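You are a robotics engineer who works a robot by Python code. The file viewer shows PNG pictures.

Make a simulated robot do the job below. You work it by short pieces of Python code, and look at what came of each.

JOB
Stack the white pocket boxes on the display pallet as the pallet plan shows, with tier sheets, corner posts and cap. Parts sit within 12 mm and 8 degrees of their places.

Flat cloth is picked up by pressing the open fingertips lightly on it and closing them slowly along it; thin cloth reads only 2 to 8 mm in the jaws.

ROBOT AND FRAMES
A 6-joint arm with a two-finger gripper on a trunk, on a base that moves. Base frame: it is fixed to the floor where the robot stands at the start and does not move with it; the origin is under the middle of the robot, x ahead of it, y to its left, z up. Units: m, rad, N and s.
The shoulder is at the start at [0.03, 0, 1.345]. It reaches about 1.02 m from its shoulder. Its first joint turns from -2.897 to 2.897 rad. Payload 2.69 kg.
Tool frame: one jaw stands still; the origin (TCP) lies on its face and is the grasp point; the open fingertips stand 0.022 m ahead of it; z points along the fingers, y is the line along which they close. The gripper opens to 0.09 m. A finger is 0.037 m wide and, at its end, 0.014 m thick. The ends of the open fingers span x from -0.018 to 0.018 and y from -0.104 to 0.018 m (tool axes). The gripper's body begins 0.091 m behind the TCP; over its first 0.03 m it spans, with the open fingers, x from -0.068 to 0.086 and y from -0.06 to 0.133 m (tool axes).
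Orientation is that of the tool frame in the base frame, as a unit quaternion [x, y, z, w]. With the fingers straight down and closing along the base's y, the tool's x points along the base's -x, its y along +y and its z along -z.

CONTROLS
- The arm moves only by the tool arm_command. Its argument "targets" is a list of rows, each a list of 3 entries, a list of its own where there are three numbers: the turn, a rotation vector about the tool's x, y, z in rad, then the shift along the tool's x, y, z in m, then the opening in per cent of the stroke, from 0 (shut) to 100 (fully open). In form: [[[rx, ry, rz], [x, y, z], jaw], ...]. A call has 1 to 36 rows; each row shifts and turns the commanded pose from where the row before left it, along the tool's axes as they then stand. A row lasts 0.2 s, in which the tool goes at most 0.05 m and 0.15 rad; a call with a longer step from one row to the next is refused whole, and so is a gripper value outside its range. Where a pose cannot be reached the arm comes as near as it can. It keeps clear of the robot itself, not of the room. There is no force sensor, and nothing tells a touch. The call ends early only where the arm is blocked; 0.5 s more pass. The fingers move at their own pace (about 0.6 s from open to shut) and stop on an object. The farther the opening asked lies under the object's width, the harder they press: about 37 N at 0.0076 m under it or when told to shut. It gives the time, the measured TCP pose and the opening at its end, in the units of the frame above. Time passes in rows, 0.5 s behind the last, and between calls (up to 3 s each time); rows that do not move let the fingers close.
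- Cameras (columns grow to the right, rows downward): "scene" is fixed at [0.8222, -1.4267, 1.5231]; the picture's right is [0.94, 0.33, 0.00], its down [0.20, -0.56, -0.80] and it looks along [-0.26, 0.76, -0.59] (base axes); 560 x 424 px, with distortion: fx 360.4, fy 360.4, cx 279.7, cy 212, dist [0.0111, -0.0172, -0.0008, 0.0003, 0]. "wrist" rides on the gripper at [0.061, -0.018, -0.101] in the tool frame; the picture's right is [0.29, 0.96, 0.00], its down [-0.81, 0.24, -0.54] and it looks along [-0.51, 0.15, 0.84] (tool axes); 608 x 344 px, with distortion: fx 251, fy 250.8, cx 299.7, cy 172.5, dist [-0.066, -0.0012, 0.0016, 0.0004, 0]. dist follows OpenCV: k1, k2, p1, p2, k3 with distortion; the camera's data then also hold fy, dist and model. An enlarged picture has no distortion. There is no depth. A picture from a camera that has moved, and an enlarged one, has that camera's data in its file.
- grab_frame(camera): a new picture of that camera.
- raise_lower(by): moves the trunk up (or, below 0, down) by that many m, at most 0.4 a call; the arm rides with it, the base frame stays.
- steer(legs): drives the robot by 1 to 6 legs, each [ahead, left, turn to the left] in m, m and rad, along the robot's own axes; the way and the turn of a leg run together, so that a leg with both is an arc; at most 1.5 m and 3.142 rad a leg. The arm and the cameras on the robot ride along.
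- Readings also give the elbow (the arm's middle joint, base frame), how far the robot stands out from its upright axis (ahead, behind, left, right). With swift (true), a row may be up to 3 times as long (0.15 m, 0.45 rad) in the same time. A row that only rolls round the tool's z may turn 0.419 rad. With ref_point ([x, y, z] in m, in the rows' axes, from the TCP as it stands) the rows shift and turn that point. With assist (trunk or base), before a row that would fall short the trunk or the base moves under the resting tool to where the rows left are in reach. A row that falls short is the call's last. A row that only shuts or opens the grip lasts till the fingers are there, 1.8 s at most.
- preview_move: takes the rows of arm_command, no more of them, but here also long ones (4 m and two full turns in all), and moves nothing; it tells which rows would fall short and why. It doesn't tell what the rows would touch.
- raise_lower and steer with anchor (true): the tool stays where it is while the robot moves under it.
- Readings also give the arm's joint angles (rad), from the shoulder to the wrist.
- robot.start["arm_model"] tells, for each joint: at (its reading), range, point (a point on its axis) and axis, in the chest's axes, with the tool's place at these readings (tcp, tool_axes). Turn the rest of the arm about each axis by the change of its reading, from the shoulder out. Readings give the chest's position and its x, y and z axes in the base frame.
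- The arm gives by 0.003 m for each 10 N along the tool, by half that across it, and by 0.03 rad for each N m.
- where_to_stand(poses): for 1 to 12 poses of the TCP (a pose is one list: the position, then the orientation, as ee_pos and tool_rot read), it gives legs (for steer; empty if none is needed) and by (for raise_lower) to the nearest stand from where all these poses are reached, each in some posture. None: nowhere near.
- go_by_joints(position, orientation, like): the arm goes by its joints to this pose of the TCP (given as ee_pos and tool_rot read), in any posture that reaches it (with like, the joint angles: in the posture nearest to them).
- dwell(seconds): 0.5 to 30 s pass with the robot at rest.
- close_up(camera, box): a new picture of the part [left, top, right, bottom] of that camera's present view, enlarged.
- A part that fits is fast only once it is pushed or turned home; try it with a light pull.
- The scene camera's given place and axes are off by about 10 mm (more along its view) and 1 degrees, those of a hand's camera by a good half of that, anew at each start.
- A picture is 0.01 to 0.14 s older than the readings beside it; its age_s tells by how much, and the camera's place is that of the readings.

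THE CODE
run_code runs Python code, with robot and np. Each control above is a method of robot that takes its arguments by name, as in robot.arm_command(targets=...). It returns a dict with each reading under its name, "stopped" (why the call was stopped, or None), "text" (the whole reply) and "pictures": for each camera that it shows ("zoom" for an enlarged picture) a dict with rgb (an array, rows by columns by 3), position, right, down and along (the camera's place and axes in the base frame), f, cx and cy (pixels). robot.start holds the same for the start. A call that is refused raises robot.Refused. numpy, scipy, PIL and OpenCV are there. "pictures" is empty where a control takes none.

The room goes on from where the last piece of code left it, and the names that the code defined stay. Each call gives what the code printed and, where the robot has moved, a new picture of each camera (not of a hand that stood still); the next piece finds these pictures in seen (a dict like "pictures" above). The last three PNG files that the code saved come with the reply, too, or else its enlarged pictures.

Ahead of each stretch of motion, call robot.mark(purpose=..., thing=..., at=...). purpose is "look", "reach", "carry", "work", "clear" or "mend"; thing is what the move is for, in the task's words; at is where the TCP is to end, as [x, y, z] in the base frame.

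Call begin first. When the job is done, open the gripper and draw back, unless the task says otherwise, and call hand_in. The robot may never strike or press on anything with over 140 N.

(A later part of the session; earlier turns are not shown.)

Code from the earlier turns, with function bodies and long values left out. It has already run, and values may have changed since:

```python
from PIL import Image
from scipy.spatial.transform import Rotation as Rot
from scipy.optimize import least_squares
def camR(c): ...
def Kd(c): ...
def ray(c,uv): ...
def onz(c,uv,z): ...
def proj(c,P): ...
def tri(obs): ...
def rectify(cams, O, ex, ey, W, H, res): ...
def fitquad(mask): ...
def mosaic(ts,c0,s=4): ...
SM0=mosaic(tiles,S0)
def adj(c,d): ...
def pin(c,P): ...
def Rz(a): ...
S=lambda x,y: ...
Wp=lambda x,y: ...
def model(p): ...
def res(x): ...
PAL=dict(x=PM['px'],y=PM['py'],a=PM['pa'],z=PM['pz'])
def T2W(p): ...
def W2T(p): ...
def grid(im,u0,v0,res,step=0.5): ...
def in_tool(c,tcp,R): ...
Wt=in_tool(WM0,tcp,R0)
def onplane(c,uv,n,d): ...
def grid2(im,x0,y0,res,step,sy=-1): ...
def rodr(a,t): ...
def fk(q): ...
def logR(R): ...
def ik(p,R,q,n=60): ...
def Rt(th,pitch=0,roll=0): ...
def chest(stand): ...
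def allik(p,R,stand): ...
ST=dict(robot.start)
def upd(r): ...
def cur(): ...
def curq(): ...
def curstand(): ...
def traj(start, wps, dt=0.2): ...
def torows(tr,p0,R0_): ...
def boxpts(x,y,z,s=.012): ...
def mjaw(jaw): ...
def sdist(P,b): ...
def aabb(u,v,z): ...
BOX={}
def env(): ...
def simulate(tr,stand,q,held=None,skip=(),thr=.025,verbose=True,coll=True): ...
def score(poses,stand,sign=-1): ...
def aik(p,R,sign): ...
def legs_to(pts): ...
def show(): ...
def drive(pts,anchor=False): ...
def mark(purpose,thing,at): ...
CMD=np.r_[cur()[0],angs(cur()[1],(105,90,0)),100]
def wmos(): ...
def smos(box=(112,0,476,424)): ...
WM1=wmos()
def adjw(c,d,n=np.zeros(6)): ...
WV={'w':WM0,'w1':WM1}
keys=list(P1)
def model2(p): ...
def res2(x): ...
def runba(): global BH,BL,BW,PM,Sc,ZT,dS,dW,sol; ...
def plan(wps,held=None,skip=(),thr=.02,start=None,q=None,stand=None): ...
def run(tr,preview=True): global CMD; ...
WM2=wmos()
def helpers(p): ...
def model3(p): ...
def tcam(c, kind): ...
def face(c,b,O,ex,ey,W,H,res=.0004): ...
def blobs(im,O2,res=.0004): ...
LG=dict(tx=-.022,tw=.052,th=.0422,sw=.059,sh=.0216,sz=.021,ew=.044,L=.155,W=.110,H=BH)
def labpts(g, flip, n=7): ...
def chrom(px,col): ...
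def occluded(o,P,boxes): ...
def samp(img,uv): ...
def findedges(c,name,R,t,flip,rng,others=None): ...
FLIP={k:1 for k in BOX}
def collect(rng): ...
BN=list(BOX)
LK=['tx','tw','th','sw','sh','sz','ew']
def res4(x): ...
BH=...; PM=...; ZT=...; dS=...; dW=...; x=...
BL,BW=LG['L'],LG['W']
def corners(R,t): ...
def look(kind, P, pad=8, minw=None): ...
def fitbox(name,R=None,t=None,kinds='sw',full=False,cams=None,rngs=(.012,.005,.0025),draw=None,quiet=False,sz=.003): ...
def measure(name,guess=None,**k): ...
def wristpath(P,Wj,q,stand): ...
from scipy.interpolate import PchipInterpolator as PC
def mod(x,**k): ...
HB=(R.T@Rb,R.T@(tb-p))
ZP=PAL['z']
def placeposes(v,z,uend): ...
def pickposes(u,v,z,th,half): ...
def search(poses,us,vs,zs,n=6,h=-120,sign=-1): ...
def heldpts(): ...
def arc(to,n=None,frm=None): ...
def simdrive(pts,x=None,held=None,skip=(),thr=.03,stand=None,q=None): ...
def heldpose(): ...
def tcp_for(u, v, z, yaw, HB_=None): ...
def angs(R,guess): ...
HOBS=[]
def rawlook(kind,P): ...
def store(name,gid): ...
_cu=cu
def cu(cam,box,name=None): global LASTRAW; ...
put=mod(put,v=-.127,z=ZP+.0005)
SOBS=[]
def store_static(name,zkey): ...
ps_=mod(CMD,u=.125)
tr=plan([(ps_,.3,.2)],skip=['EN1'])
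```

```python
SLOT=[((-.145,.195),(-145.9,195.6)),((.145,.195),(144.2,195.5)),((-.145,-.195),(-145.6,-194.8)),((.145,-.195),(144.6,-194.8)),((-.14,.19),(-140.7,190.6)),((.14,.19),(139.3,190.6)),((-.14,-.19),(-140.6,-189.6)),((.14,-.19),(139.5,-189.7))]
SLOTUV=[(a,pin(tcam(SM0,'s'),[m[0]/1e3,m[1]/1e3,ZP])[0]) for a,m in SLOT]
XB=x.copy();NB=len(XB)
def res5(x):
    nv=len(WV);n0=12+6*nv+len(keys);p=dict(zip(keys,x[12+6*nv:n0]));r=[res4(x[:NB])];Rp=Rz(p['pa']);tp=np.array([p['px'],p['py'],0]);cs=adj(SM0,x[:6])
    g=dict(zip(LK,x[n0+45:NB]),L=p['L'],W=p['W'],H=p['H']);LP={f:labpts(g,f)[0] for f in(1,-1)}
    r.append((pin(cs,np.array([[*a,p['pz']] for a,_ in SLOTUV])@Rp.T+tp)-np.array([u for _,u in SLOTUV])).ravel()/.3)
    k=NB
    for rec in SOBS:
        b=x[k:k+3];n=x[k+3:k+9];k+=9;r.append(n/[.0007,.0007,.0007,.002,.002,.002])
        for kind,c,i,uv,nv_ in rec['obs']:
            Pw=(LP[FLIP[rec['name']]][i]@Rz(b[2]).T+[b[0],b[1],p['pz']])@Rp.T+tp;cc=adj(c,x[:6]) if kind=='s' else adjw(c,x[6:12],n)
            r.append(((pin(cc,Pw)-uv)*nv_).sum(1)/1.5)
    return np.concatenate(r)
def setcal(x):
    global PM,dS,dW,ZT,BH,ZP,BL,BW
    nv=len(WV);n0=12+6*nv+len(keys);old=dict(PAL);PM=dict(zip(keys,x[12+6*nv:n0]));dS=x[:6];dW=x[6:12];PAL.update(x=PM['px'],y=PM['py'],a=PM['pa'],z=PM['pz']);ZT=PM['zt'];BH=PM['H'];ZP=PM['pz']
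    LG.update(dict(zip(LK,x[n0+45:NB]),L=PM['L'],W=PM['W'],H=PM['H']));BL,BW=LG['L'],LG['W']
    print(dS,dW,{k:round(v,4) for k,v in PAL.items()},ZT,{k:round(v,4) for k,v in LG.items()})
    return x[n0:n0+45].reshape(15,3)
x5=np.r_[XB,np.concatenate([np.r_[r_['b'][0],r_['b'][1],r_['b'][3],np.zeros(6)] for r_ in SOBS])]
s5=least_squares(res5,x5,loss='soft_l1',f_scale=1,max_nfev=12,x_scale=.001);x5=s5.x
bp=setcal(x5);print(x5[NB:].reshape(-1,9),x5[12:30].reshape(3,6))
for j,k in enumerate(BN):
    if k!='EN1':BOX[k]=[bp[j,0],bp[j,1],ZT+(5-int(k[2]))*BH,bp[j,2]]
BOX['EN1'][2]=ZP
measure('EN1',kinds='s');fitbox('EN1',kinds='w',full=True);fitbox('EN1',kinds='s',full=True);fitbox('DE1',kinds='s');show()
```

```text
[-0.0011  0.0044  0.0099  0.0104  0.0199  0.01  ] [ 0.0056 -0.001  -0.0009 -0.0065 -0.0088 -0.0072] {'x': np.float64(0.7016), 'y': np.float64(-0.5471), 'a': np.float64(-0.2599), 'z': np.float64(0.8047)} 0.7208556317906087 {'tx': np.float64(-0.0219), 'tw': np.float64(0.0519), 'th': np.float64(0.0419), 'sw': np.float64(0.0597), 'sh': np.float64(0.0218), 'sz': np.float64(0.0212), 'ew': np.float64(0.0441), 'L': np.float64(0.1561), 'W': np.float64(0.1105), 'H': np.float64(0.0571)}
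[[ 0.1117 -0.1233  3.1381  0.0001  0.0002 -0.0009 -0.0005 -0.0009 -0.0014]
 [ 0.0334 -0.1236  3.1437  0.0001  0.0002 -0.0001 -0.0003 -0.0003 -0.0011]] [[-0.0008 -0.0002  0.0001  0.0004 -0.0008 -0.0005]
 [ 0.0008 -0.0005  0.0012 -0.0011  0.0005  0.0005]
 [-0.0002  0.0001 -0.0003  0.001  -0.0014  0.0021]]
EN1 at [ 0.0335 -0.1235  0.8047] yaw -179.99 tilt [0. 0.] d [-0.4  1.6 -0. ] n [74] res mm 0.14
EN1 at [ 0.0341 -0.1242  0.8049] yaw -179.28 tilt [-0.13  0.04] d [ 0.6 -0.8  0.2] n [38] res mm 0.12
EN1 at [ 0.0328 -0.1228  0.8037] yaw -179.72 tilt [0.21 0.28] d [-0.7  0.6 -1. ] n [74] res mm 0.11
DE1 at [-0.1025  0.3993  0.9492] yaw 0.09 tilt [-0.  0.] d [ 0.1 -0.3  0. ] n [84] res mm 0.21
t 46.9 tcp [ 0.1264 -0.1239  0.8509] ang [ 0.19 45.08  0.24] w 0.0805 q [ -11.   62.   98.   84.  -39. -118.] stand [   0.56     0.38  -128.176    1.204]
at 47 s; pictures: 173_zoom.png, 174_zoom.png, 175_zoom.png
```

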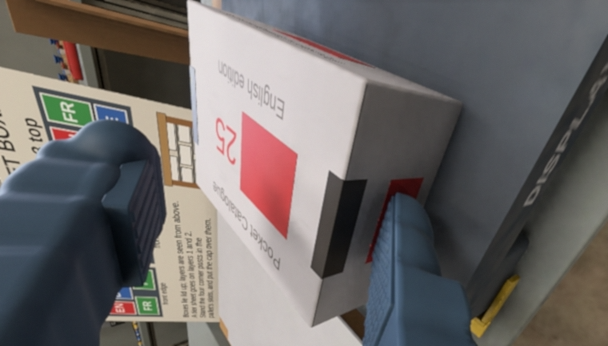

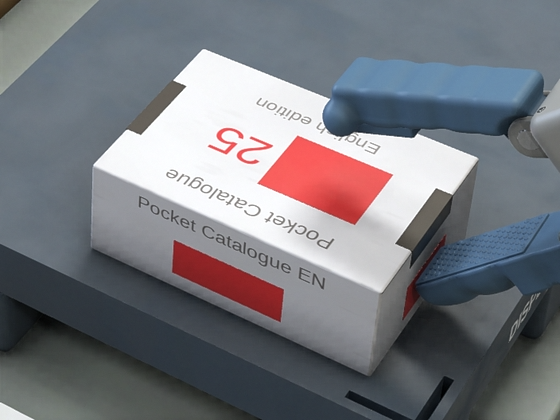

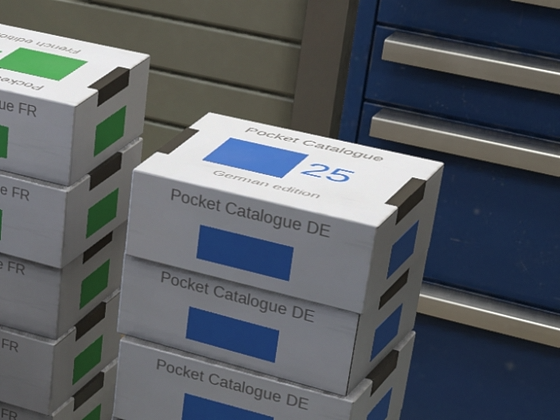

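```python
POFF=.0149
tr=plan([(mod(CMD,u=-.0565+BL/2+POFF,v=-.1245),.3,.1),(mod(CMD,u=-.0565+BL/2+POFF,v=-.1245),1,.1,.4),(mod(CMD,u=.065,v=-.115,dz=.04),.8,.3)],skip=['EN1'])
r=run(tr)
measure('EN1',[-.0565,-.124,ZP,np.pi],kinds='s',draw='fit.png')
def qfor(x,stand,sign,q=None):
    c,Rc=chest(stand);R=Rt(*x[3:6]);q0=aik(Rc.T@(np.array(x[:3])-c),Rc.T@R,sign)
    return None if q0 is None else ik(Rc.T@(np.array(x[:3])-c),Rc.T@R,q0)[0]
def swing(x0,q0,vias,x1,sign,stand,sw=(0,1),ease=(1,1)):
    # TCP along a smooth curve through vias, wrist joints blended; sw: part of the way over which the wrist turns
    q1=qfor(x1,stand,sign);pts=np.array([x0[:3]]+[v[:3] for v in vias]+[x1[:3]]);d=np.r_[0,np.cumsum(np.linalg.norm(np.diff(pts,axis=0),axis=1)**.6)];d/=d[-1]
    s=np.linspace(0,1,120);P=PC(d,pts)(s);f=np.clip((s-sw[0])/(sw[1]-sw[0]),0,1);f=.5*f+.5*f*f*(3-2*f)
    W=q0[3:]+f[:,None]*(q1[3:]-q0[3:])
    if q0[4]*q1[4]<0:
        fc=q0[4]/(q0[4]-q1[4]);j5c=np.clip(q0[3]+fc*(q1[3]-q0[3]),-.6,.6);j7c=(q0[3]+q0[5])+fc*(q1[3]+q1[5]-q0[3]-q0[5])-j5c
        kn=[0,max(fc-.07,fc/2),min(fc+.07,(1+fc)/2),1];W[:,0]=PC(kn,[q0[3],j5c,j5c,q1[3]])(f);W[:,2]=q0[3]+q0[5]+f*(q1[3]+q1[5]-q0[3]-q0[5])-W[:,0]
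    c,Rc=chest(stand);q=np.array(q0);Q=[];Rs=[]
    for p,w in zip(P,W):
        q[3:]=w;pl=Rc.T@(p-c)
        for _ in range(6):
            p1,R1,PP,A=fk(q);J=np.cross(A[:3],p1-PP[:3]).T;q[:3]+=J.T@np.linalg.solve(J@J.T+1e-6*np.eye(3),pl-p1)
        Q.append(q.copy());Rs.append(Rc@fk(q)[1])
    Q=np.array(Q);RR=Rot.from_matrix(np.array(Rs));cost=np.maximum(np.maximum(np.linalg.norm(np.diff(P,axis=0),axis=1)/.047,(RR[:-1].inv()*RR[1:]).magnitude()/.14),np.abs(np.diff(Q,axis=0)).max(1)/.2)
    cum=np.r_[0,np.cumsum(cost)];n=int(np.ceil(cum[-1]+.5*(ease[0]+ease[1])));w=np.ones(n)
    if ease[0]:w[0]=.5
    if ease[1]:w[-1]=.5
    si=np.interp(np.cumsum(w)/w.sum()*cum[-1],cum,s);out=[];g=np.array(x0[3:6],float)
    for t in si:
        qq=np.array([np.interp(t,s,Q[:,j]) for j in range(6)]);p1,R1,_,_=fk(qq);R=Rc@R1;z=R[:,2];th=np.degrees(np.arctan2(-z[1],-z[0]));pi=np.degrees(np.arcsin(-z[2]));M=Rt(th,pi).T@R
        out.append(np.r_[Rc@p1+c,th,pi,np.degrees(np.arctan2(M[1,0],M[0,0])),x0[6]+(x1[6]-x0[6])*min(1,t*1.5)])
    out[-1]=np.array(x1,float);return np.array(out)
def dirv(th): return np.array([np.cos(np.radians(th)),np.sin(np.radians(th)),0])
def hookposes(name,th,pull,pitch=70,jaw=90):
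    b=BOX[name];d=dirv(th);half=abs(np.cos(np.radians(th)-b[3]))>.7 and BL/2 or BW/2;c=np.array([b[0],b[1],b[2]+BH]);off=.0135/np.sin(np.radians(pitch))
    a=np.r_[c-d*(half+off+.014)+[0,0,.002*(pitch<85)],th,pitch,0,jaw];e=a.copy();e[:3]+=d*(.014+pull)
    return mod(a,dz=.045),a,e
for st in[(.6,.58,-128,1.204),(.58,.55,-128,1.204),(.62,.5,-128,1.204),(.55,.62,-128,1.204)]:
    h=hookposes('DE1',0,.044);print(st,score(h,st,1),score(pickposes(-.103,.4,.948,0,.078)[2:]+placeposes(0,ZP,.02),st))
```

```text
11 rows err 0.0000 q_end [  -5.   59.   96.   86.  -36. -127.] margins [154.  52.  49.  78.  76.  43.] min|j6| 35 maxstep 0.09
t 50.3 tcp [ 0.0642 -0.1148  0.8884] ang [-0.15 44.95 -0.44] w 0.0805 q [  -5.   58.   96.   86.  -37. -128.] stand [   0.558    0.38  -128.176    1.202]
  err mm [-0.8  0.2 -2.5] deg [0.31 0.05 0.16]
EN1 at [-0.0569 -0.1239  0.8047] yaw 179.98 tilt [-0.  0.] d [-0.4  0.1  0. ] n [84] res mm 0.15
(0.6, 0.58, -128, 1.204) (np.float64(26.27659557103023), array([[ 40.,  59.,  53.,  -6.,  49., -75.],
       [ 40.,  62.,  54.,  -6.,  44., -74.],
       [ 39.,  53.,  73.,  -8.,  35., -71.]])) (np.float64(11.080169462240894), array([[  23.,   68.,  128.,   29., -104.,  -82.],
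       [  27.,   68.,  121.,   25.,  -98.,  -86.],
       [ -21.,   94.,   63.,   74.,  -84., -111.],
       [ -27.,   93.,   67.,   80.,  -86., -109.],
       [ -19.,   65.,   88.,   99.,  -42., -129.],
       [  -4.,   74.,   66.,  105.,  -37., -153.]]))
(0.58, 0.55, -128, 1.204) (np.float64(22.449708077838313), array([[ 42.,  54.,  63.,  -5.,  44., -77.],
       [ 42.,  57.,  64.,  -5.,  39., -76.],
       [ 41.,  49.,  80.,  -7.,  31., -73.]])) (np.float64(5.980577708678613), array([[  27.,   69.,  132.,   27., -109.,  -81.],
       [  30.,   68.,  126.,   22., -102.,  -85.],
       [ -22.,   92.,   72.,   75.,  -86., -105.],
       [ -29.,   91.,   75.,   81.,  -88., -104.],
       [ -19.,   63.,   95.,   95.,  -42., -122.],
       [  -4.,   70.,   76.,   97.,  -36., -142.]]))
(0.62, 0.5, -128, 1.204) (np.float64(26.573383818952948), array([[ 46.,  60.,  50.,  -3.,  50., -83.],
       [ 46.,  63.,  52.,  -3.,  45., -82.],
       [ 46.,  54.,  72.,  -4.,  35., -81.]])) (np.float64(7.9269731151501945), array([[  38.,   69.,  129.,   15., -107.,  -86.],
       [  40.,   68.,  122.,   12.,  -99.,  -88.],
       [ -16.,   90.,   80.,   69.,  -86., -100.],
       [ -23.,   89.,   84.,   75.,  -88.,  -97.],
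       [ -14.,   61.,  102.,   84.,  -40., -115.],
       [   2.,   68.,   80.,   89.,  -33., -138.]]))
(0.55, 0.62, -128, 1.204) (np.float64(21.836918173648474), array([[ 35.,  52.,  67.,  -8.,  42., -68.],
       [ 35.,  55.,  68.,  -9.,  38., -67.],
       [ 34.,  48.,  83., -12.,  30., -63.]])) (np.float64(10.452661521689667), array([[  12.,   69.,  130.,   41., -105.,  -77.],
       [  18.,   68.,  125.,   35., -100.,  -83.],
       [ -27.,   97.,   55.,   80.,  -85., -117.],
       [ -33.,   96.,   58.,   85.,  -87., -116.],
       [ -24.,   67.,   82.,  107.,  -46., -133.],
       [  -9.,   75.,   63.,  110.,  -41., -153.]]))
at 50 s; pictures: scene, wrist, fit.png
```

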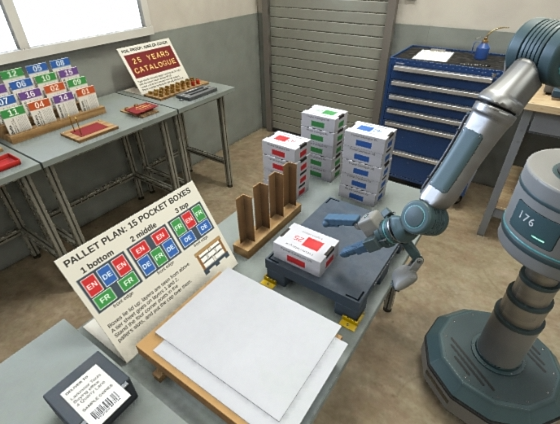

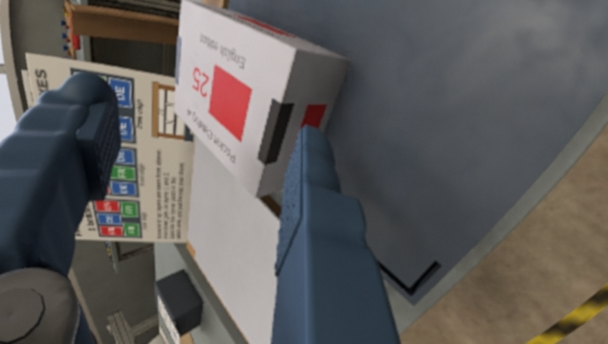

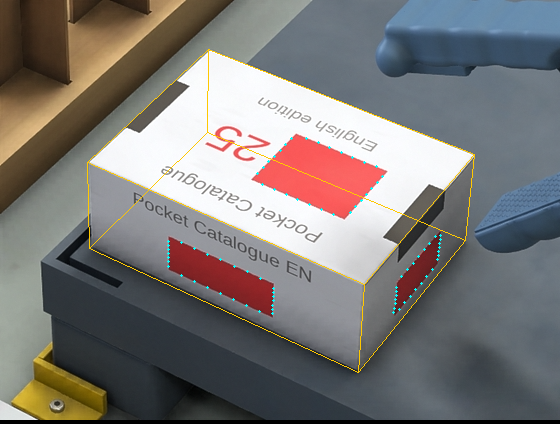

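```python
def hookposes(name,th,pull,pitch=70,jaw=90,lat=0):
    b=BOX[name];d=dirv(th);half=abs(np.cos(np.radians(th)-b[3]))>.7 and BL/2 or BW/2;c=np.array([b[0],b[1],b[2]+BH])+lat*dirv(th+90);off=.0145/np.sin(np.radians(pitch))
    a=np.r_[c-d*(half+off+.013)+[0,0,.001*(pitch<85)],th,pitch,0,jaw];e=a.copy();e[:3]+=d*(.013+pull)
    return mod(a,dz=.045),a,e
def startx():
    p,R=cur();return np.r_[p,angs(R,CMD[3:6]),CMD[6]]
def hookplan(name,th,pull,sign,vias,pitch=70,jaw=90,x0=None,q0=None,stand=None,sw=(0,1),lat=0):
    stand=stand or curstand();x0=startx() if x0 is None else x0;q0=curq() if q0 is None else q0
    h0,h1,h2=hookposes(name,th,pull,pitch,jaw,lat);t1=swing(x0,q0,vias,h0,sign,stand,sw);q1=simulate(t1,stand,q0,thr=.03)[0][-1]
    up=h2.copy();up[:3]+=-dirv(th)*.007+[0,0,.04]
    t2=traj(h0,[(h1,.6,.15),(mod(h2,dz=.001),.27 if pull<.07 else .35,.1),(mod(h2,dz=.001),1,.05,.25),(up,.7,.2)]);q2=simulate(t2,stand,q1,skip=[name],thr=.015)[0][-1]
    return t1,t2,q2
def gripposes(name,th,depth=.010,b=None,lat=0):
    b=b or BOX[name];yaw=np.degrees(b[3]);th=th+(yaw-th+45)%90-45;d=dirv(th);half=abs(np.cos(np.radians(th)-b[3]))>.7 and BL/2 or BW/2
    g=np.r_[np.array(b[:3])+d*(half-depth)+lat*dirv(th+90),th,0,0,100];pre=g.copy();pre[:3]+=d*.05+[0,0,-.007];return pre,g
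def preplan(name,th,x0,q0,sign=-1,b=None,stand=None,out=.02,sw=(0,1),pre=None):
    stand=stand or curstand()
    if pre is None:pre,g=gripposes(name,th,b=b)
    d=dirv(pre[3]);top=pre[2]+.007+BH
    vias=[np.r_[(x0[:2]+pre[:2])/2,top+.07],np.r_[pre[:2]+d[:2]*out,top+.01]]
    t=swing(x0,q0,vias,pre,sign,stand,sw);old=BOX[name]
    if b:BOX[name]=b
    q=simulate(t,stand,q0,thr=.03)[0][-1];BOX[name]=old;return t,q
def shifted(name,th,pull):
    b=list(BOX[name]);b[0]+=dirv(th)[0]*pull;b[1]+=dirv(th)[1]*pull;return b
stB=(.61,.58,-128.2);simdrive([stB])
mark('reach','top DE pocket box',hookposes('DE1',0,.044)[1]);r=drive([stB])
pull=.042+BOX['DE2'][0]-BOX['DE1'][0];print(pull)
t1,t2,q2=hookplan('DE1',0,pull,1,[[-.02,.26,1.07]])
t3,q3=preplan('DE1',0,t2[-1],q2,b=shifted('DE1',0,pull))
print(robot.preview_move(targets=torows(t1,*cur()))['text'])
Image.fromarray(np.zeros((8,8,3),np.uint8)).save('n.png')
```

```text
drive: top 0.37 frame 0.45 bench 0.84 {} end tcp [0.1161 0.0845 0.894 ]
t 52.2 tcp [0.1155 0.085  0.888 ] ang [-0.15 44.95 -0.44] w 0.0805 q [  -5.   58.   96.   86.  -37. -128.] stand [   0.611    0.581 -128.119    1.202]
0.03991000892725319
13 rows err 0.0000 q_end [ 40.  61.  48.  -5.  51. -75.] margins [124.  57.  35.  83.  64.  48.] min|j6| 4 maxstep 0.20
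   near: fixed-DE1 25mm@11
10 rows err 0.0000 q_end [ 39.  53.  65.  -7.  42. -73.] margins [124.  55.  47. 157.  65.  97.] min|j6| 37 maxstep 0.08
15 rows err 0.0000 q_end [  25.   69.  126.   27. -102.  -84.] margins [125.  49.   7. 137.  13.  88.] min|j6| 3 maxstep 0.19
   near: fixed-DE1 19mm@14
every row is in reach
at 52 s; pictures: scene, wrist, n.png
```

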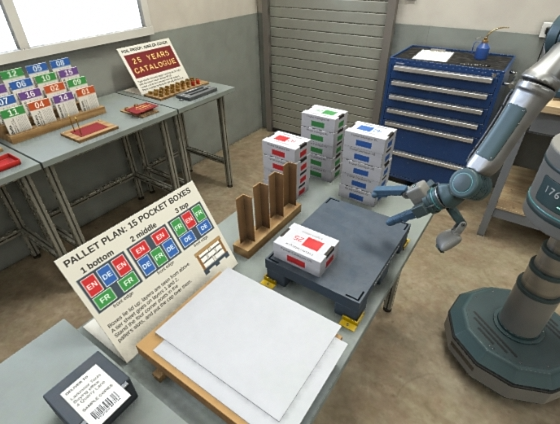

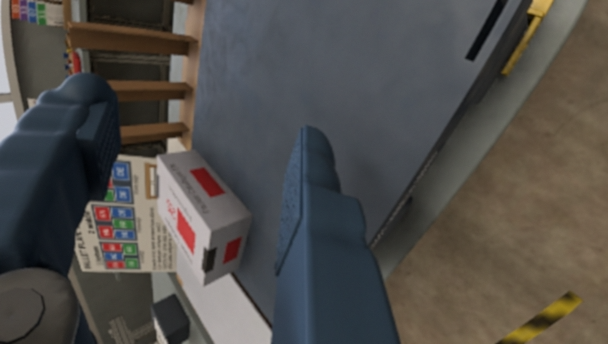

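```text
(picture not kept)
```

```python
r=run(t1)
assert not r['stopped'] and np.linalg.norm(cur()[0]-CMD[:3])<.006
mark('work','top DE pocket box: slide it to overhang its stack',t2[-1]);r=run(t2)
measure('DE1',shifted('DE1',0,pull),draw='fit.png');measure('DE2',kinds='s');print('overhang',BOX['DE1'][0]-BOX['DE2'][0])
```

```text
t 55.4 tcp [-0.2096  0.3984  1.054 ] ang [-0.27 70.45 -0.16] w 0.0805 q [ 40.  60.  50.  -6.  51. -75.] stand [   0.608    0.582 -128.119    1.203]
  err mm [-0.6 -1.2  1.8] deg [ 0.05 -0.45 -0.12]
t 57.9 tcp [-0.164   0.4     1.0446] ang [-0.14 69.61 -0.58] w 0.0805 q [ 39.  52.  68.  -7.  41. -73.] stand [   0.607    0.582 -128.119    1.202]
  err mm [-0.9  0.5 -2.6] deg [0.2  0.39 0.41]
DE1 at [-0.0595  0.3985  0.9492] yaw 0.12 tilt [-0.  0.] d [ 3.2 -1.1  0. ] n [84, 28] res mm 0.11
DE2 at [-0.104   0.4027  0.8921] yaw -0.64 tilt [ 0. -0.] d [ 0.6 -0.2  0. ] n [46] res mm 0.07
overhang 0.044544281976965756
at 58 s; pictures: scene, wrist, fit.png
```

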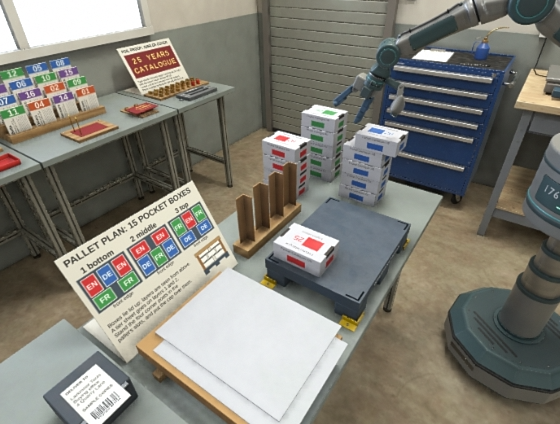

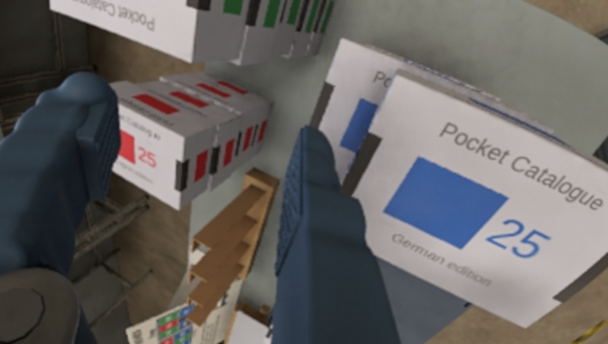

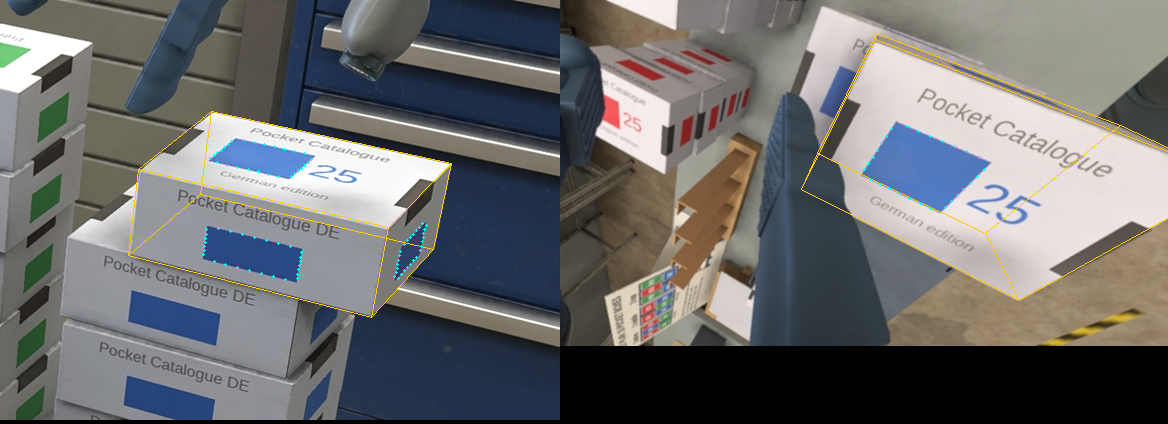

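```python
def hookposes(name,th,pull,pitch=70,jaw=90,lat=0):
    b=BOX[name];d=dirv(th);half=abs(np.cos(np.radians(th)-b[3]))>.7 and BL/2 or BW/2;c=np.array([b[0],b[1],b[2]+BH])+lat*dirv(th+90);off=.0145+.0035*(90-pitch)/20
    a=np.r_[c-d*(half+off+.012)+[0,0,.001*(pitch<85)],th,pitch,0,jaw];e=a.copy();e[:3]+=d*(.012+pull)
    return mod(a,dz=.045),a,e
def ok(r,tol=.006):
    assert not r['stopped'] and np.linalg.norm(cur()[0]-CMD[:3])<tol,'off track'
def do_grip(name,g,thing,lift=.02):
    global HB
    g=mod(g,dz=.0003)
    tr=plan([(mod(g,dz=-.005,jaw=90),.45,.15),(mod(g,jaw=80),1,.1,.3),(mod(g,jaw=45),1,.05,.5),(mod(g,jaw=45),1,.1,.7),(mod(g,dz=lift,jaw=45),.35,.2)],skip=[name],thr=.012)
    mark('reach',thing,g);r=run(tr);ok(r)
    assert .052<ST['width']<.064,'grip width'
    b=BOX[name];p,R=cur();Rb,tb,_=fitbox(name,Rz(b[3]),np.array(b[:3])+[0,0,p[2]-b[2]],kinds='sw',full=True,draw='fit.png')
    HB=(R.T@Rb,R.T@(tb-p));print('in hand',HB[1]);del BOX[name]
t3,q3=preplan('DE1',0,startx(),curq(),out=.01)
pre,g=gripposes('DE1',0)
mark('reach','top DE pocket box',g);r=run(t3);ok(r)
do_grip('DE1',g,'top DE pocket box')
```

```text
15 rows err 0.0000 q_end [  24.   69.  126.   29. -103.  -83.] margins [125.  49.   7. 135.  12.  89.] min|j6| 5 maxstep 0.19
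   near: fixed-DE1 17mm@8
t 61.5 tcp [0.0614 0.3975 0.9432] ang [0.01 0.12 0.5 ] w 0.0896 q [  23.   68.  127.   30. -103.  -82.] stand [   0.61     0.582 -128.119    1.202]
  err mm [ 2.9 -1.2  1. ] deg [-0.5  -0.12 -0.11]
13 rows err 0.0000 q_end [ 27.  64. 122.  24. -95. -88.] margins [137.  50.  22. 135.  13.  84.] min|j6| 95 maxstep 0.05
t 65.2 tcp [0.0081 0.3981 0.9689] ang [ 0.07  0.57 -0.07] w 0.0588 q [ 27.  63. 123.  25. -95. -88.] stand [   0.607    0.582 -128.119    1.202]
  err mm [-0.5 -0.5 -0.6] deg [ 0.07 -0.57 -0.05]
DE1 at [-0.0598  0.3962  0.9698] yaw 0.10 tilt [-1.   -0.22] d [-0.3 -2.3  0.9] n [82, 28] res mm 0.28
in hand [-0.0018 -0.0016  0.0678]
at 65 s; pictures: scene, wrist, fit.png
```

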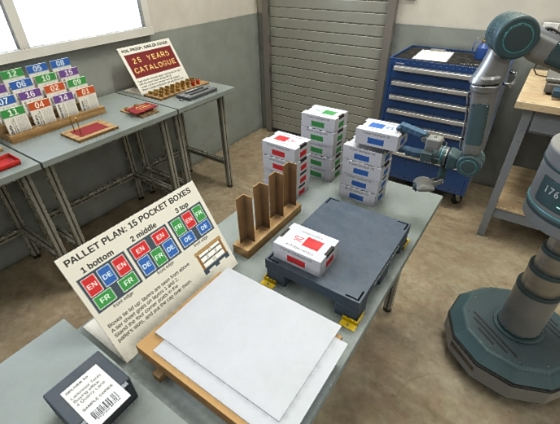

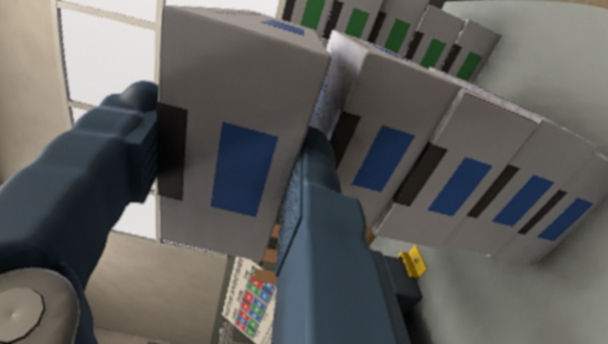

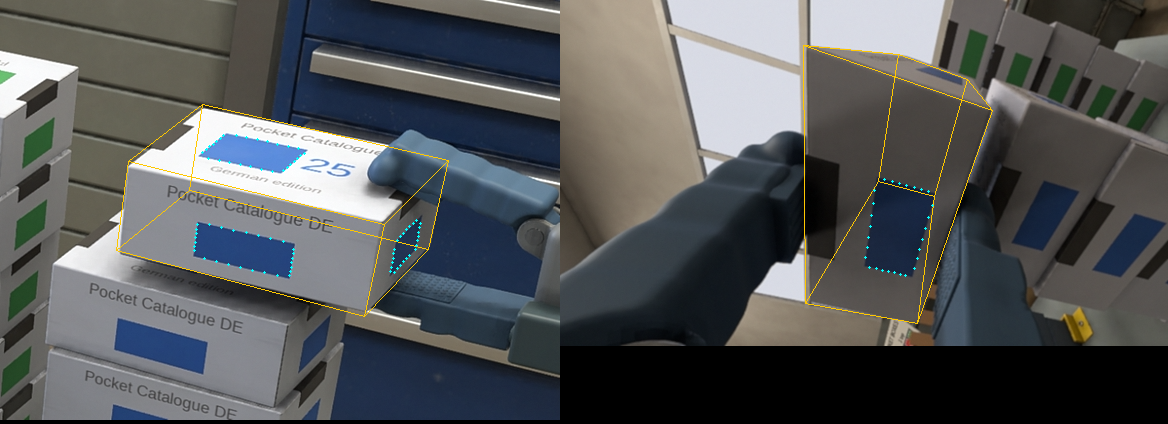

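```python
CT=[in_tool(c,c['tcp'],c['R']) for c in(WM1,WM2)]+[Wt]+[in_tool(o[1],h['p'],h['R']) for h in HOBS for o in h['obs'] if o[0]=='w']
def addct():
    CT.append(in_tool(LASTRAW,np.array(ST['ee_pos']),Rot.from_quat(ST['tool_rot']).as_matrix()))
def camtool(c):
    c=dict(c);c['position']=np.mean([x['position'] for x in CT],0);R=Rot.from_matrix([camR(x) for x in CT]).mean().as_matrix();c['right'],c['down'],c['along']=R.T;return adjw(c,dW)
def inhand(name):
    # box pose in the tool frame from the wrist picture alone; the box lies flat on the fixed jaw
    global HB
    z=cu('wrist',[110,0,470,344]);addct();c=camtool(z);F=Rt(0)   # level frame with the TCP at the origin
    for k in('position','right','down','along'):c[k]=F@c[k]
    R=F@HB[0];t=F@HB[1];t[2]=0;R=Rz(np.arctan2(R[1,0],R[0,0]));LP=labpts(LG,FLIP[name])[0];x=np.zeros(4);sig=np.array([.004,.004,.001,.02])
    for rng in(.005,.002):
        i,uv,nv=findedges(c,name,Rz(x[3])@R,t+x[:3],FLIP[name],rng,others=[])
        s=least_squares(lambda x:np.r_[((pin(c,LP[i]@(Rz(x[3])@R).T+t+x[:3])-uv)*nv).sum(1)/1.5,x/sig],x,loss='soft_l1',x_scale=sig);x=s.x
    R=Rz(x[3])@R;t=t+x[:3];HB=(F.T@R,F.T@t);print('in hand',HB[1],'yaw %.2f'%np.degrees(np.arctan2(R[1,0],R[0,0])),'n',len(i))
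inhand('DE1');print(np.array([x['position'] for x in CT]))
def putpose(v,z,yaw,edge,clear=.007):
    # tool pose with the fixed finger just beyond the supporting edge
    p,R=tcp_for(0,v,z,yaw);th=angs(R,(0,0,0))[0];R=Rt(th);reach=-min((R@np.array([sx*.017,0,.022]))[0] for sx in(-1,1))
    return np.array([edge+clear+reach,p[1],z+.0003,th,0,0,45])
def do_put(name,put,yaw,thing,pitch=45,back=.048,after=None):
    R=Rt(*put[3:6]);c=put[:3]+R@HB[1];half=BL/2 if abs(np.cos(yaw))>.7 else BW/2;z=put[2]-.0003
    d=dirv(put[3]);o=mod(put,dz=-.004,jaw=90);o[:3]+=d*back
    tip=.022*np.cos(np.radians(pitch));ready=np.array([c[0]+half+tip+.013,c[1],z+.030+.022*np.sin(np.radians(pitch))+.002,0,pitch,0,90])
    tr=plan([(put,.25,.15),(put,1,.05,.3),(mod(put,jaw=85),1,.05,.6),(mod(put,dz=-.004,jaw=90),1,.1,.25),(o,.6,.3),(ready,.6,.3)],thr=.012)
    mark('carry',thing,put);r=run(tr);ok(r)
    measure(name,[c[0],c[1],z,yaw],kinds='s',draw='fit.png')
def do_push(name,u,thing,v=None,speed=.35,after=(.03,0,.04),short=0):
    b=BOX[name];half=BL/2 if abs(np.cos(b[3]))>.7 else BW/2;off=.022*np.cos(np.radians(CMD[4]))-.0007;v=b[1] if v is None else v
    s=mod(CMD,u=min(CMD[0],b[0]+half+off+.004),v=b[1]);e=mod(CMD,u=u+half+off+short,v=v);w=[(s,.3,.1),(e,speed,.1),(e,1,.1,.35)]
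    if after is not None:w.append((mod(e,du=after[0],dv=after[1],dz=after[2]),.8,.3))
    tr=plan(w,skip=[name],thr=.012);mark('work',thing,e);r=run(tr);ok(r)
    measure(name,[u+short,v,b[2],b[3]],kinds='s',draw='fit.png')
put=putpose(0,ZP,0,.15);print(put)
tr=plan([([.13,.24,.965,0,0,0,45],1,.6),(mod(put,dz=.035),1,.3)],held=heldpts())
mark('carry','DE pocket box to layer 1, back middle',put);r=run(tr);ok(r)
Rb,tb,_=fitbox('DE1',*heldpose(),kinds='s',full=True,sz=.001,draw='fit.png')
```

```text
in hand [-0.0004 -0.0002  0.067 ] yaw 0.05 n 28
[[ 0.0617 -0.0181 -0.0998]
 [ 0.0618 -0.0189 -0.1004]
 [ 0.0598 -0.0185 -0.101 ]
 [ 0.0619 -0.0184 -0.1   ]
 [ 0.06   -0.0178 -0.1005]]
[ 0.179   0.0003  0.805  -0.0524  0.      0.     45.    ]
12 rows err 0.0000 q_end [ -21.   89.   69.   74.  -83. -111.] margins [139.  29.  23.  90.  19.  61.] min|j6| 83 maxstep 0.17
   near: held-DE2 17mm@2, held-EN1 19mm@11
t 68.9 tcp [ 0.1774 -0.0011  0.8387] ang [-0.05 -0.7  -0.02] w 0.0588 q [ -20.   89.   69.   73.  -84. -111.] stand [   0.61     0.578 -128.119    1.201]
  err mm [-1.6 -1.4 -1.3] deg [ 0.02  0.7  -0.  ]
DE1 at [ 0.1119 -0.0057  0.8455] yaw -0.71 tilt [-0.34  0.29] d [ 1.5 -4.3  5.7] n [56] res mm 0.09
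at 69 s; pictures: scene, wrist, fit.png
```

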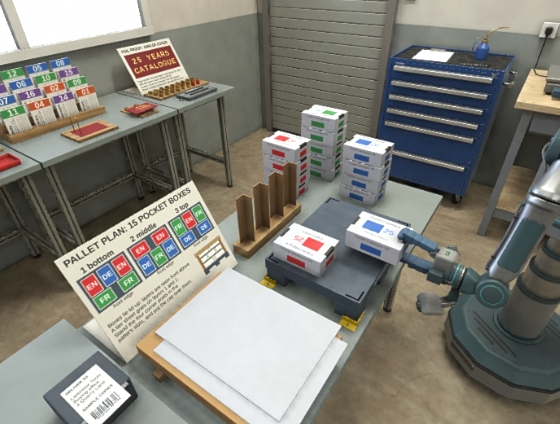

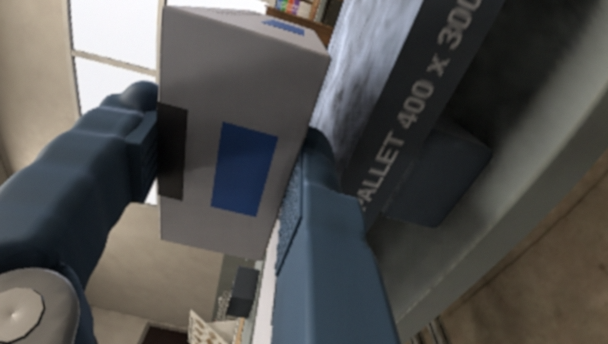

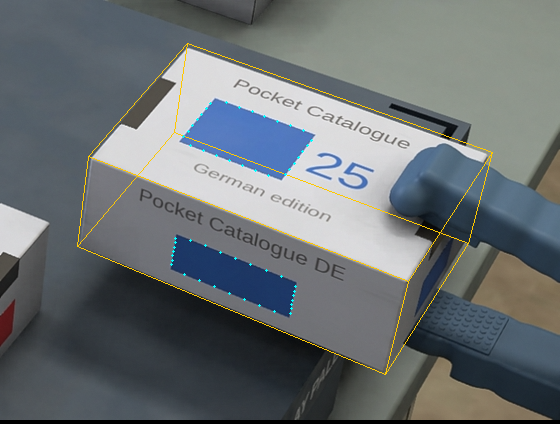

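```python
fitbox('DE1',*heldpose(),kinds='s')
do_put('DE1',put,0,'DE pocket box onto the pallet deck')
assert abs(BOX['DE1'][1])<.005 and abs(BOX['DE1'][3])<.03
do_push('DE1',-.0565,'DE pocket box: push it to layer 1, back middle',after=(.03,.01,.05))
measure('EN1',kinds='s')
```

```text
DE1 at [0.1094 0.0007 0.8397] yaw -0.27 tilt [-0.7   0.02] d [-1.1  2.1  0. ] n [56] res mm 0.24
18 rows err 0.0000 q_end [ -18.   65.   87.   99.  -42. -130.] margins [139.  24.  60.  65.  31.  42.] min|j6| 42 maxstep 0.14
   near: fixed-pallet 7mm@2
t 72.8 tcp [0.2184 0.0018 0.8531] ang [ 0.04 44.88  0.02] w 0.0813 q [ -17.   65.   88.   99.  -42. -130.] stand [   0.611    0.578 -128.119    1.202]
  err mm [-0.2  1.8  0.8] deg [-0.02  0.12  0.03]
DE1 at [0.1107 0.0023 0.8047] yaw -0.39 tilt [-0.  0.] d [-1.3  2.3  0. ] n [56] res mm 0.23
16 rows err 0.0000 q_end [  -4.   65.   76.  104.  -37. -150.] margins [147.  44.  60.  59.  73.  18.] min|j6| 37 maxstep 0.11
t 77.1 tcp [0.0647 0.0116 0.9013] ang [-0.08 44.95 -0.1 ] w 0.0813 q [  -5.   65.   76.  103.  -37. -150.] stand [   0.61     0.58  -128.119    1.201]
  err mm [-1.7 -0.7 -1. ] deg [ 0.07  0.05 -0.01]
DE1 at [-0.0584  0.0032  0.8047] yaw -0.28 tilt [-0. -0.] d [-1.9  0.9  0. ] n [56] res mm 0.11
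EN1 at [-0.0568 -0.1239  0.8047] yaw 179.98 tilt [-0.  0.] d [0.1 0.  0. ] n [84] res mm 0.14
at 77 s; pictures: scene, wrist, fit.png
```

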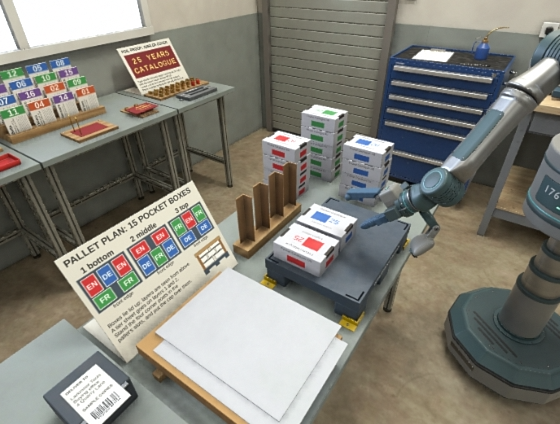

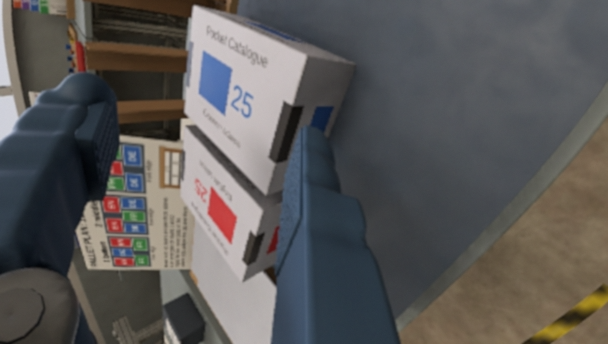

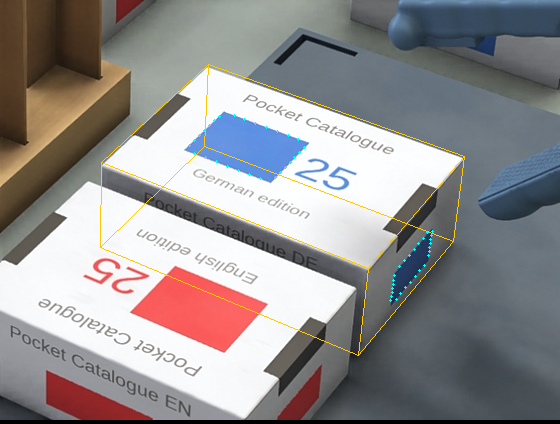

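```python
def arcpts(a,b,n=15):
    t=np.radians(b[2]-a[2]);d=Rz(t/2).T@np.array([b[0]-a[0],b[1]-a[1],0])/np.sinc(t/2/np.pi);f=np.linspace(0,1,n)
    z=(d[0]+1j*d[1])*f*np.sinc(t*f/2/np.pi)*np.exp(1j*t*f/2);return np.c_[a[0]+z.real,a[1]+z.imag],np.linalg.norm(d)
def route(to,frm=None,c1=.30,c2=.385):
    a=(frm or curstand())[:3]
    def clr(P): return min(np.hypot(np.maximum(np.maximum(-.468-P[:,0],0),P[:,0]-.191),np.maximum(P[:,1]-.571,0)).min()-c1,np.hypot(np.maximum(np.maximum(-.455-P[:,0],0),P[:,0]-.11),np.maximum(P[:,1]-.54,0)).min()-c2)
    e=min(0,clr(np.array([a[:2],to[:2]])))-.002
    P,L=arcpts(a,to,30)
    if clr(P)>=e and L<1.49:return [tuple(to)]
    def cost(m):
        P1,L1_=arcpts(a,m);P2,L2_=arcpts(m,to);d1=P1[-1]-P1[-2];d2=P2[1]-P2[0];k=1-d1@d2/np.linalg.norm(d1)/np.linalg.norm(d2)
        return L1_+L2_+30*max(0,e-clr(np.vstack([P1,P2])))+.5*k+.01*(abs(m[2]-a[2])+abs(to[2]-m[2]))+10*max(0,L1_-1.45)+10*max(0,L2_-1.45)
    from scipy.optimize import minimize
    best=min((minimize(cost,[u,.95,a[2]+f*(to[2]-a[2])],method='Nelder-Mead') for u in(-.3,.1,.3) for f in(.3,.8)),key=lambda s:s.fun)
    return [tuple(best.x),tuple(to)]
def carryx(x,st0,st1):
    # where a tool pose ends up when the base goes from st0 to st1
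    c0,R0_=chest(st0);c1,R1=chest(st1);y=np.array(x,float);y[:3]=R1@R0_.T@(y[:3]-c0)+c1;y[3]+=st1[2]-st0[2];return y
for nme in('EN2',):
    for f in(1,-1):
        FLIP[nme]=f;fitbox(nme,kinds='s')
FLIP['EN2']=1;measure('EN2',kinds='s')
pull=.042+BOX['EN2'][0]-BOX['EN3'][0];print(pull)
h=hookposes('EN2',180,pull,90);pg=gripposes('EN2',180,b=shifted('EN2',180,pull))
for st in[(-.75,.8),(-.7,.85),(-.62,.88),(-.55,.9)]:
    st=(*st,-62,1.202);print(st,score(h,st,1)[0],score(h,st,1)[1][0],score(pg,st))
```

```text
EN2 at [-0.3859  0.2653  0.8921] yaw -0.96 tilt [-0.  0.] d [0.  0.5 0. ] n [84] res mm 0.16
EN2 at [-0.3858  0.2648  0.8921] yaw -0.74 tilt [ 0. -0.] d [ 0.1 -0.   0. ] n [64] res mm 0.08
EN2 at [-0.3859  0.2653  0.8921] yaw -0.97 tilt [-0.  0.] d [0.  0.5 0. ] n [84] res mm 0.14
0.038101607575555974
(-0.75, 0.8, -62, 1.202) 30.090692071496832 [ -14.   54.   70.    0.   56. -139.] (np.float64(24.231899265571034), array([[ 33.,  78.,  92., -94., -91., -80.],
       [ 28.,  77.,  93., -89., -90., -80.]]))
(-0.7, 0.85, -62, 1.202) 24.02399711838934 [  -8.   55.   68.    0.   57. -144.] (np.float64(22.156643417900668), array([[ 38.,  81.,  80., -98., -93., -72.],
       [ 33.,  80.,  83., -94., -91., -72.]]))
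(-0.62, 0.88, -62, 1.202) 16.64121209444941 [  -1.   53.   73.    0.   54. -151.] (np.float64(17.965539599398312), array([[  45.,   85.,   69., -104.,  -97.,  -64.],
       [  40.,   83.,   73., -100.,  -95.,  -66.]]))
(-0.55, 0.9, -62, 1.202) 10.233723307112339 [   6.   51.   76.    0.   53. -158.] (np.float64(13.049672012318801), array([[  50.,   89.,   56., -108., -102.,  -57.],
       [  46.,   86.,   62., -105.,  -99.,  -60.]]))
at 77 s; pictures: 204_zoom.png, 205_zoom.png, 206_zoom.png
```

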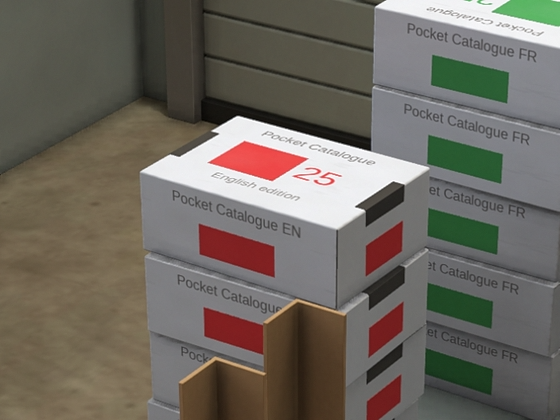

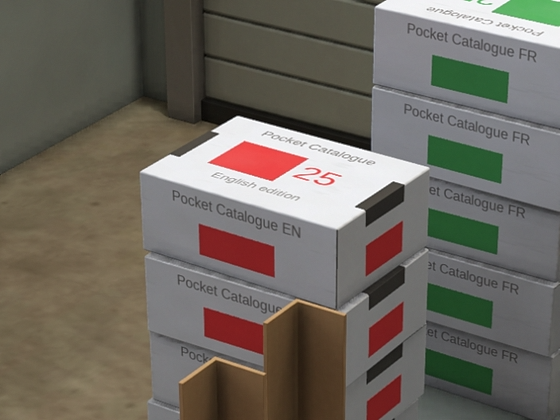

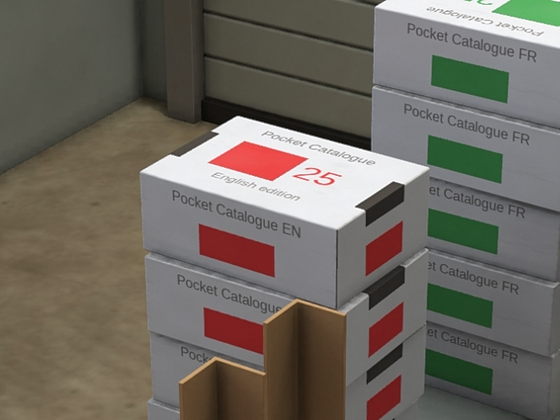

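```python
def tiny(): Image.fromarray(np.zeros((4,4,3),np.uint8)).save('n.png')
def plan_tohook(name,th,pull,stA,sign,pitch,zsafe,jaw=90,lat=0,vias=None,sw=(0,1)):
    st0=curstand();stA=(*stA[:3],st0[3]);h0=hookposes(name,th,pull,pitch,jaw,lat)[0];xa=mod(h0,z=max(zsafe,h0[2]));xb=carryx(xa,stA,st0);x0=startx()
    t0=swing(x0,curq(),vias or [],xb,sign,st0,sw);q0=simulate(t0,st0,curq(),thr=.03)[0][-1]
    pts=route(stA[:3]);print(np.round(pts,2),np.round(legs_to(pts),2));simdrive(pts,x=xb,q=q0)
    t2,q2=hooktraj(name,th,pull,pitch,jaw,lat,xa,q0,stA)
    return t0,pts,t2,q2,stA
def hooktraj(name,th,pull,pitch,jaw=90,lat=0,x0=None,q0=None,stand=None):
    stand=stand or curstand();x0=startx() if x0 is None else x0;q0=curq() if q0 is None else q0
    h0,h1,h2=hookposes(name,th,pull,pitch,jaw,lat);up=h2.copy();up[:3]+=-dirv(th)*.007+[0,0,.04];x0=mod(x0,th=th+(x0[3]-th+180)%360-180)
    w=([(h0,.8,.2)] if np.linalg.norm(x0[:3]-h0[:3])>.004 else [])+[(h1,.6,.15),(mod(h2,dz=.001),.27 if pull<.07 else .35,.1),(mod(h2,dz=.001),1,.05,.25),(up,.7,.2)]
    t2=traj(x0,w);return t2,simulate(t2,stand,q0,skip=[name],thr=.02)[0][-1]
t0,pts,t2,q2,stA=plan_tohook('EN2',180,pull,(-.65,.87,-62),1,90,1.065)
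t3,q3=preplan('EN2',180,t2[-1],q2,b=shifted('EN2',180,pull),stand=stA)
print(robot.preview_move(targets=torows(t0,*cur()))['text']);tiny()
```

```text
19 rows err 0.0000 q_end [  -3.   49.   69.    0.   62. -149.] margins [159.  54.  51.  66.  53.  23.] min|j6| 2 maxstep 0.20
[[   0.3     0.87 -112.95]
 [  -0.65    0.87  -62.  ]] [[-0.09 -0.41  0.26]
 [-0.04 -0.99  0.89]]
drive: top 0.31 frame 0.37 bench 0.44 {} end tcp [-0.2813  0.2653  1.065 ]
12 rows err 0.0000 q_end [  -0.   51.   77.    0.   52. -152.] margins [161.  61.  68. 164.  54.  19.] min|j6| 48 maxstep 0.05
20 rows err 0.0000 q_end [  42.   83.   73. -102.  -95.  -67.] margins [120.  35.  22.  62.  20.  24.] min|j6| 1 maxstep 0.19
   near: fixed-EN2 19mm@19
every row is in reach
at 77 s; pictures: scene, wrist
```

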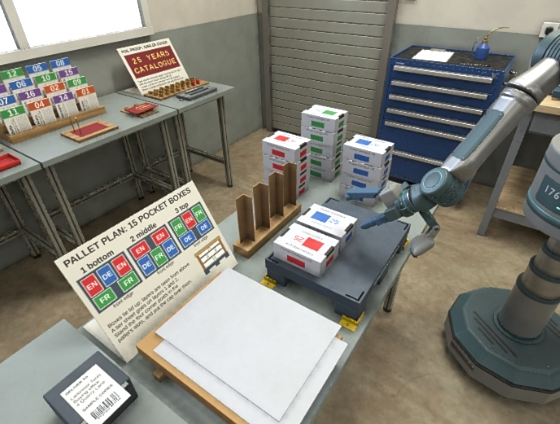

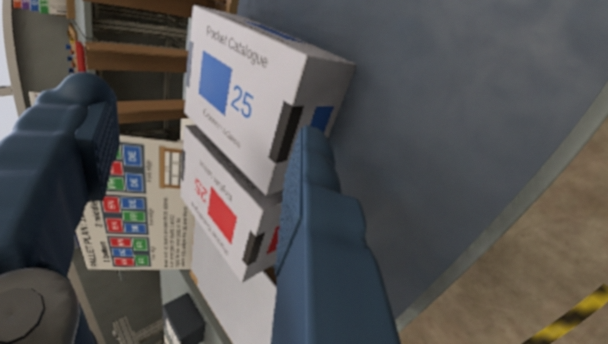

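```python
def do_tohook(name,th,pull,pitch,t0,pts,thing,jaw=90,lat=0,below=None):
    mark('reach',thing,hookposes(name,th,pull,pitch,jaw,lat)[1])
    r=run(t0);ok(r);r=drive(pts);assert not r['stopped']
    do_hook(name,th,pull,pitch,thing,jaw,lat,below)
def do_hook(name,th,pull,pitch,thing,jaw=90,lat=0,below=None):
    t2,q2=hooktraj(name,th,pull,pitch,jaw,lat)
    mark('work',thing+': slide it to an overhang',t2[-1]);r=run(t2);ok(r)
    measure(name,shifted(name,th,pull),draw='fit.png')
    if below:
        measure(below,kinds='s');print('overhang',(np.array(BOX[name][:3])-BOX[below][:3])@dirv(th))
do_tohook('EN2',180,pull,90,t0,pts,'second EN pocket box',below='EN3')
```

```text
t 81.6 tcp [ 0.2062 -0.002   1.0655] ang [113.84  89.98   0.  ] w 0.0813 q [  -3.   48.   69.    0.   63. -149.] stand [   0.61     0.581 -128.119    1.201]
  err mm [-0.  -0.4  0.5] deg [ 0.08 -0.22 -0.04]
t 89.1 tcp [-0.2864  0.2607  1.065 ] ang [179.46  90.02   0.  ] w 0.0813 q [  -3.   48.   69.    0.   63. -149.] stand [ -0.651   0.869 -62.228   1.201]
12 rows err 0.0000 q_end [  -0.   51.   77.    0.   52. -152.] margins [160.  61.  67. 164.  54.  20.] min|j6| 48 maxstep 0.06
t 91.9 tcp [-0.3252  0.2659  0.9902] ang [179.94  89.91   0.  ] w 0.0813 q [  -1.   50.   78.    0.   52. -152.] stand [ -0.651   0.869 -62.228   1.201]
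  err mm [-0.7  0.6  1. ] deg [-0.07 -0.09 -0.06]
EN2 at [-0.4259  0.2654  0.8921] yaw -1.16 tilt [-0.  0.] d [-2.   0.1 -0. ] n [84, 37] res mm 0.25
EN3 at [-0.3818  0.261   0.835 ] yaw 0.93 tilt [ 0. -0.] d [0.2 0.1 0. ] n [47] res mm 0.10
overhang 0.04412811293503405
at 92 s; pictures: scene, wrist, fit.png
```

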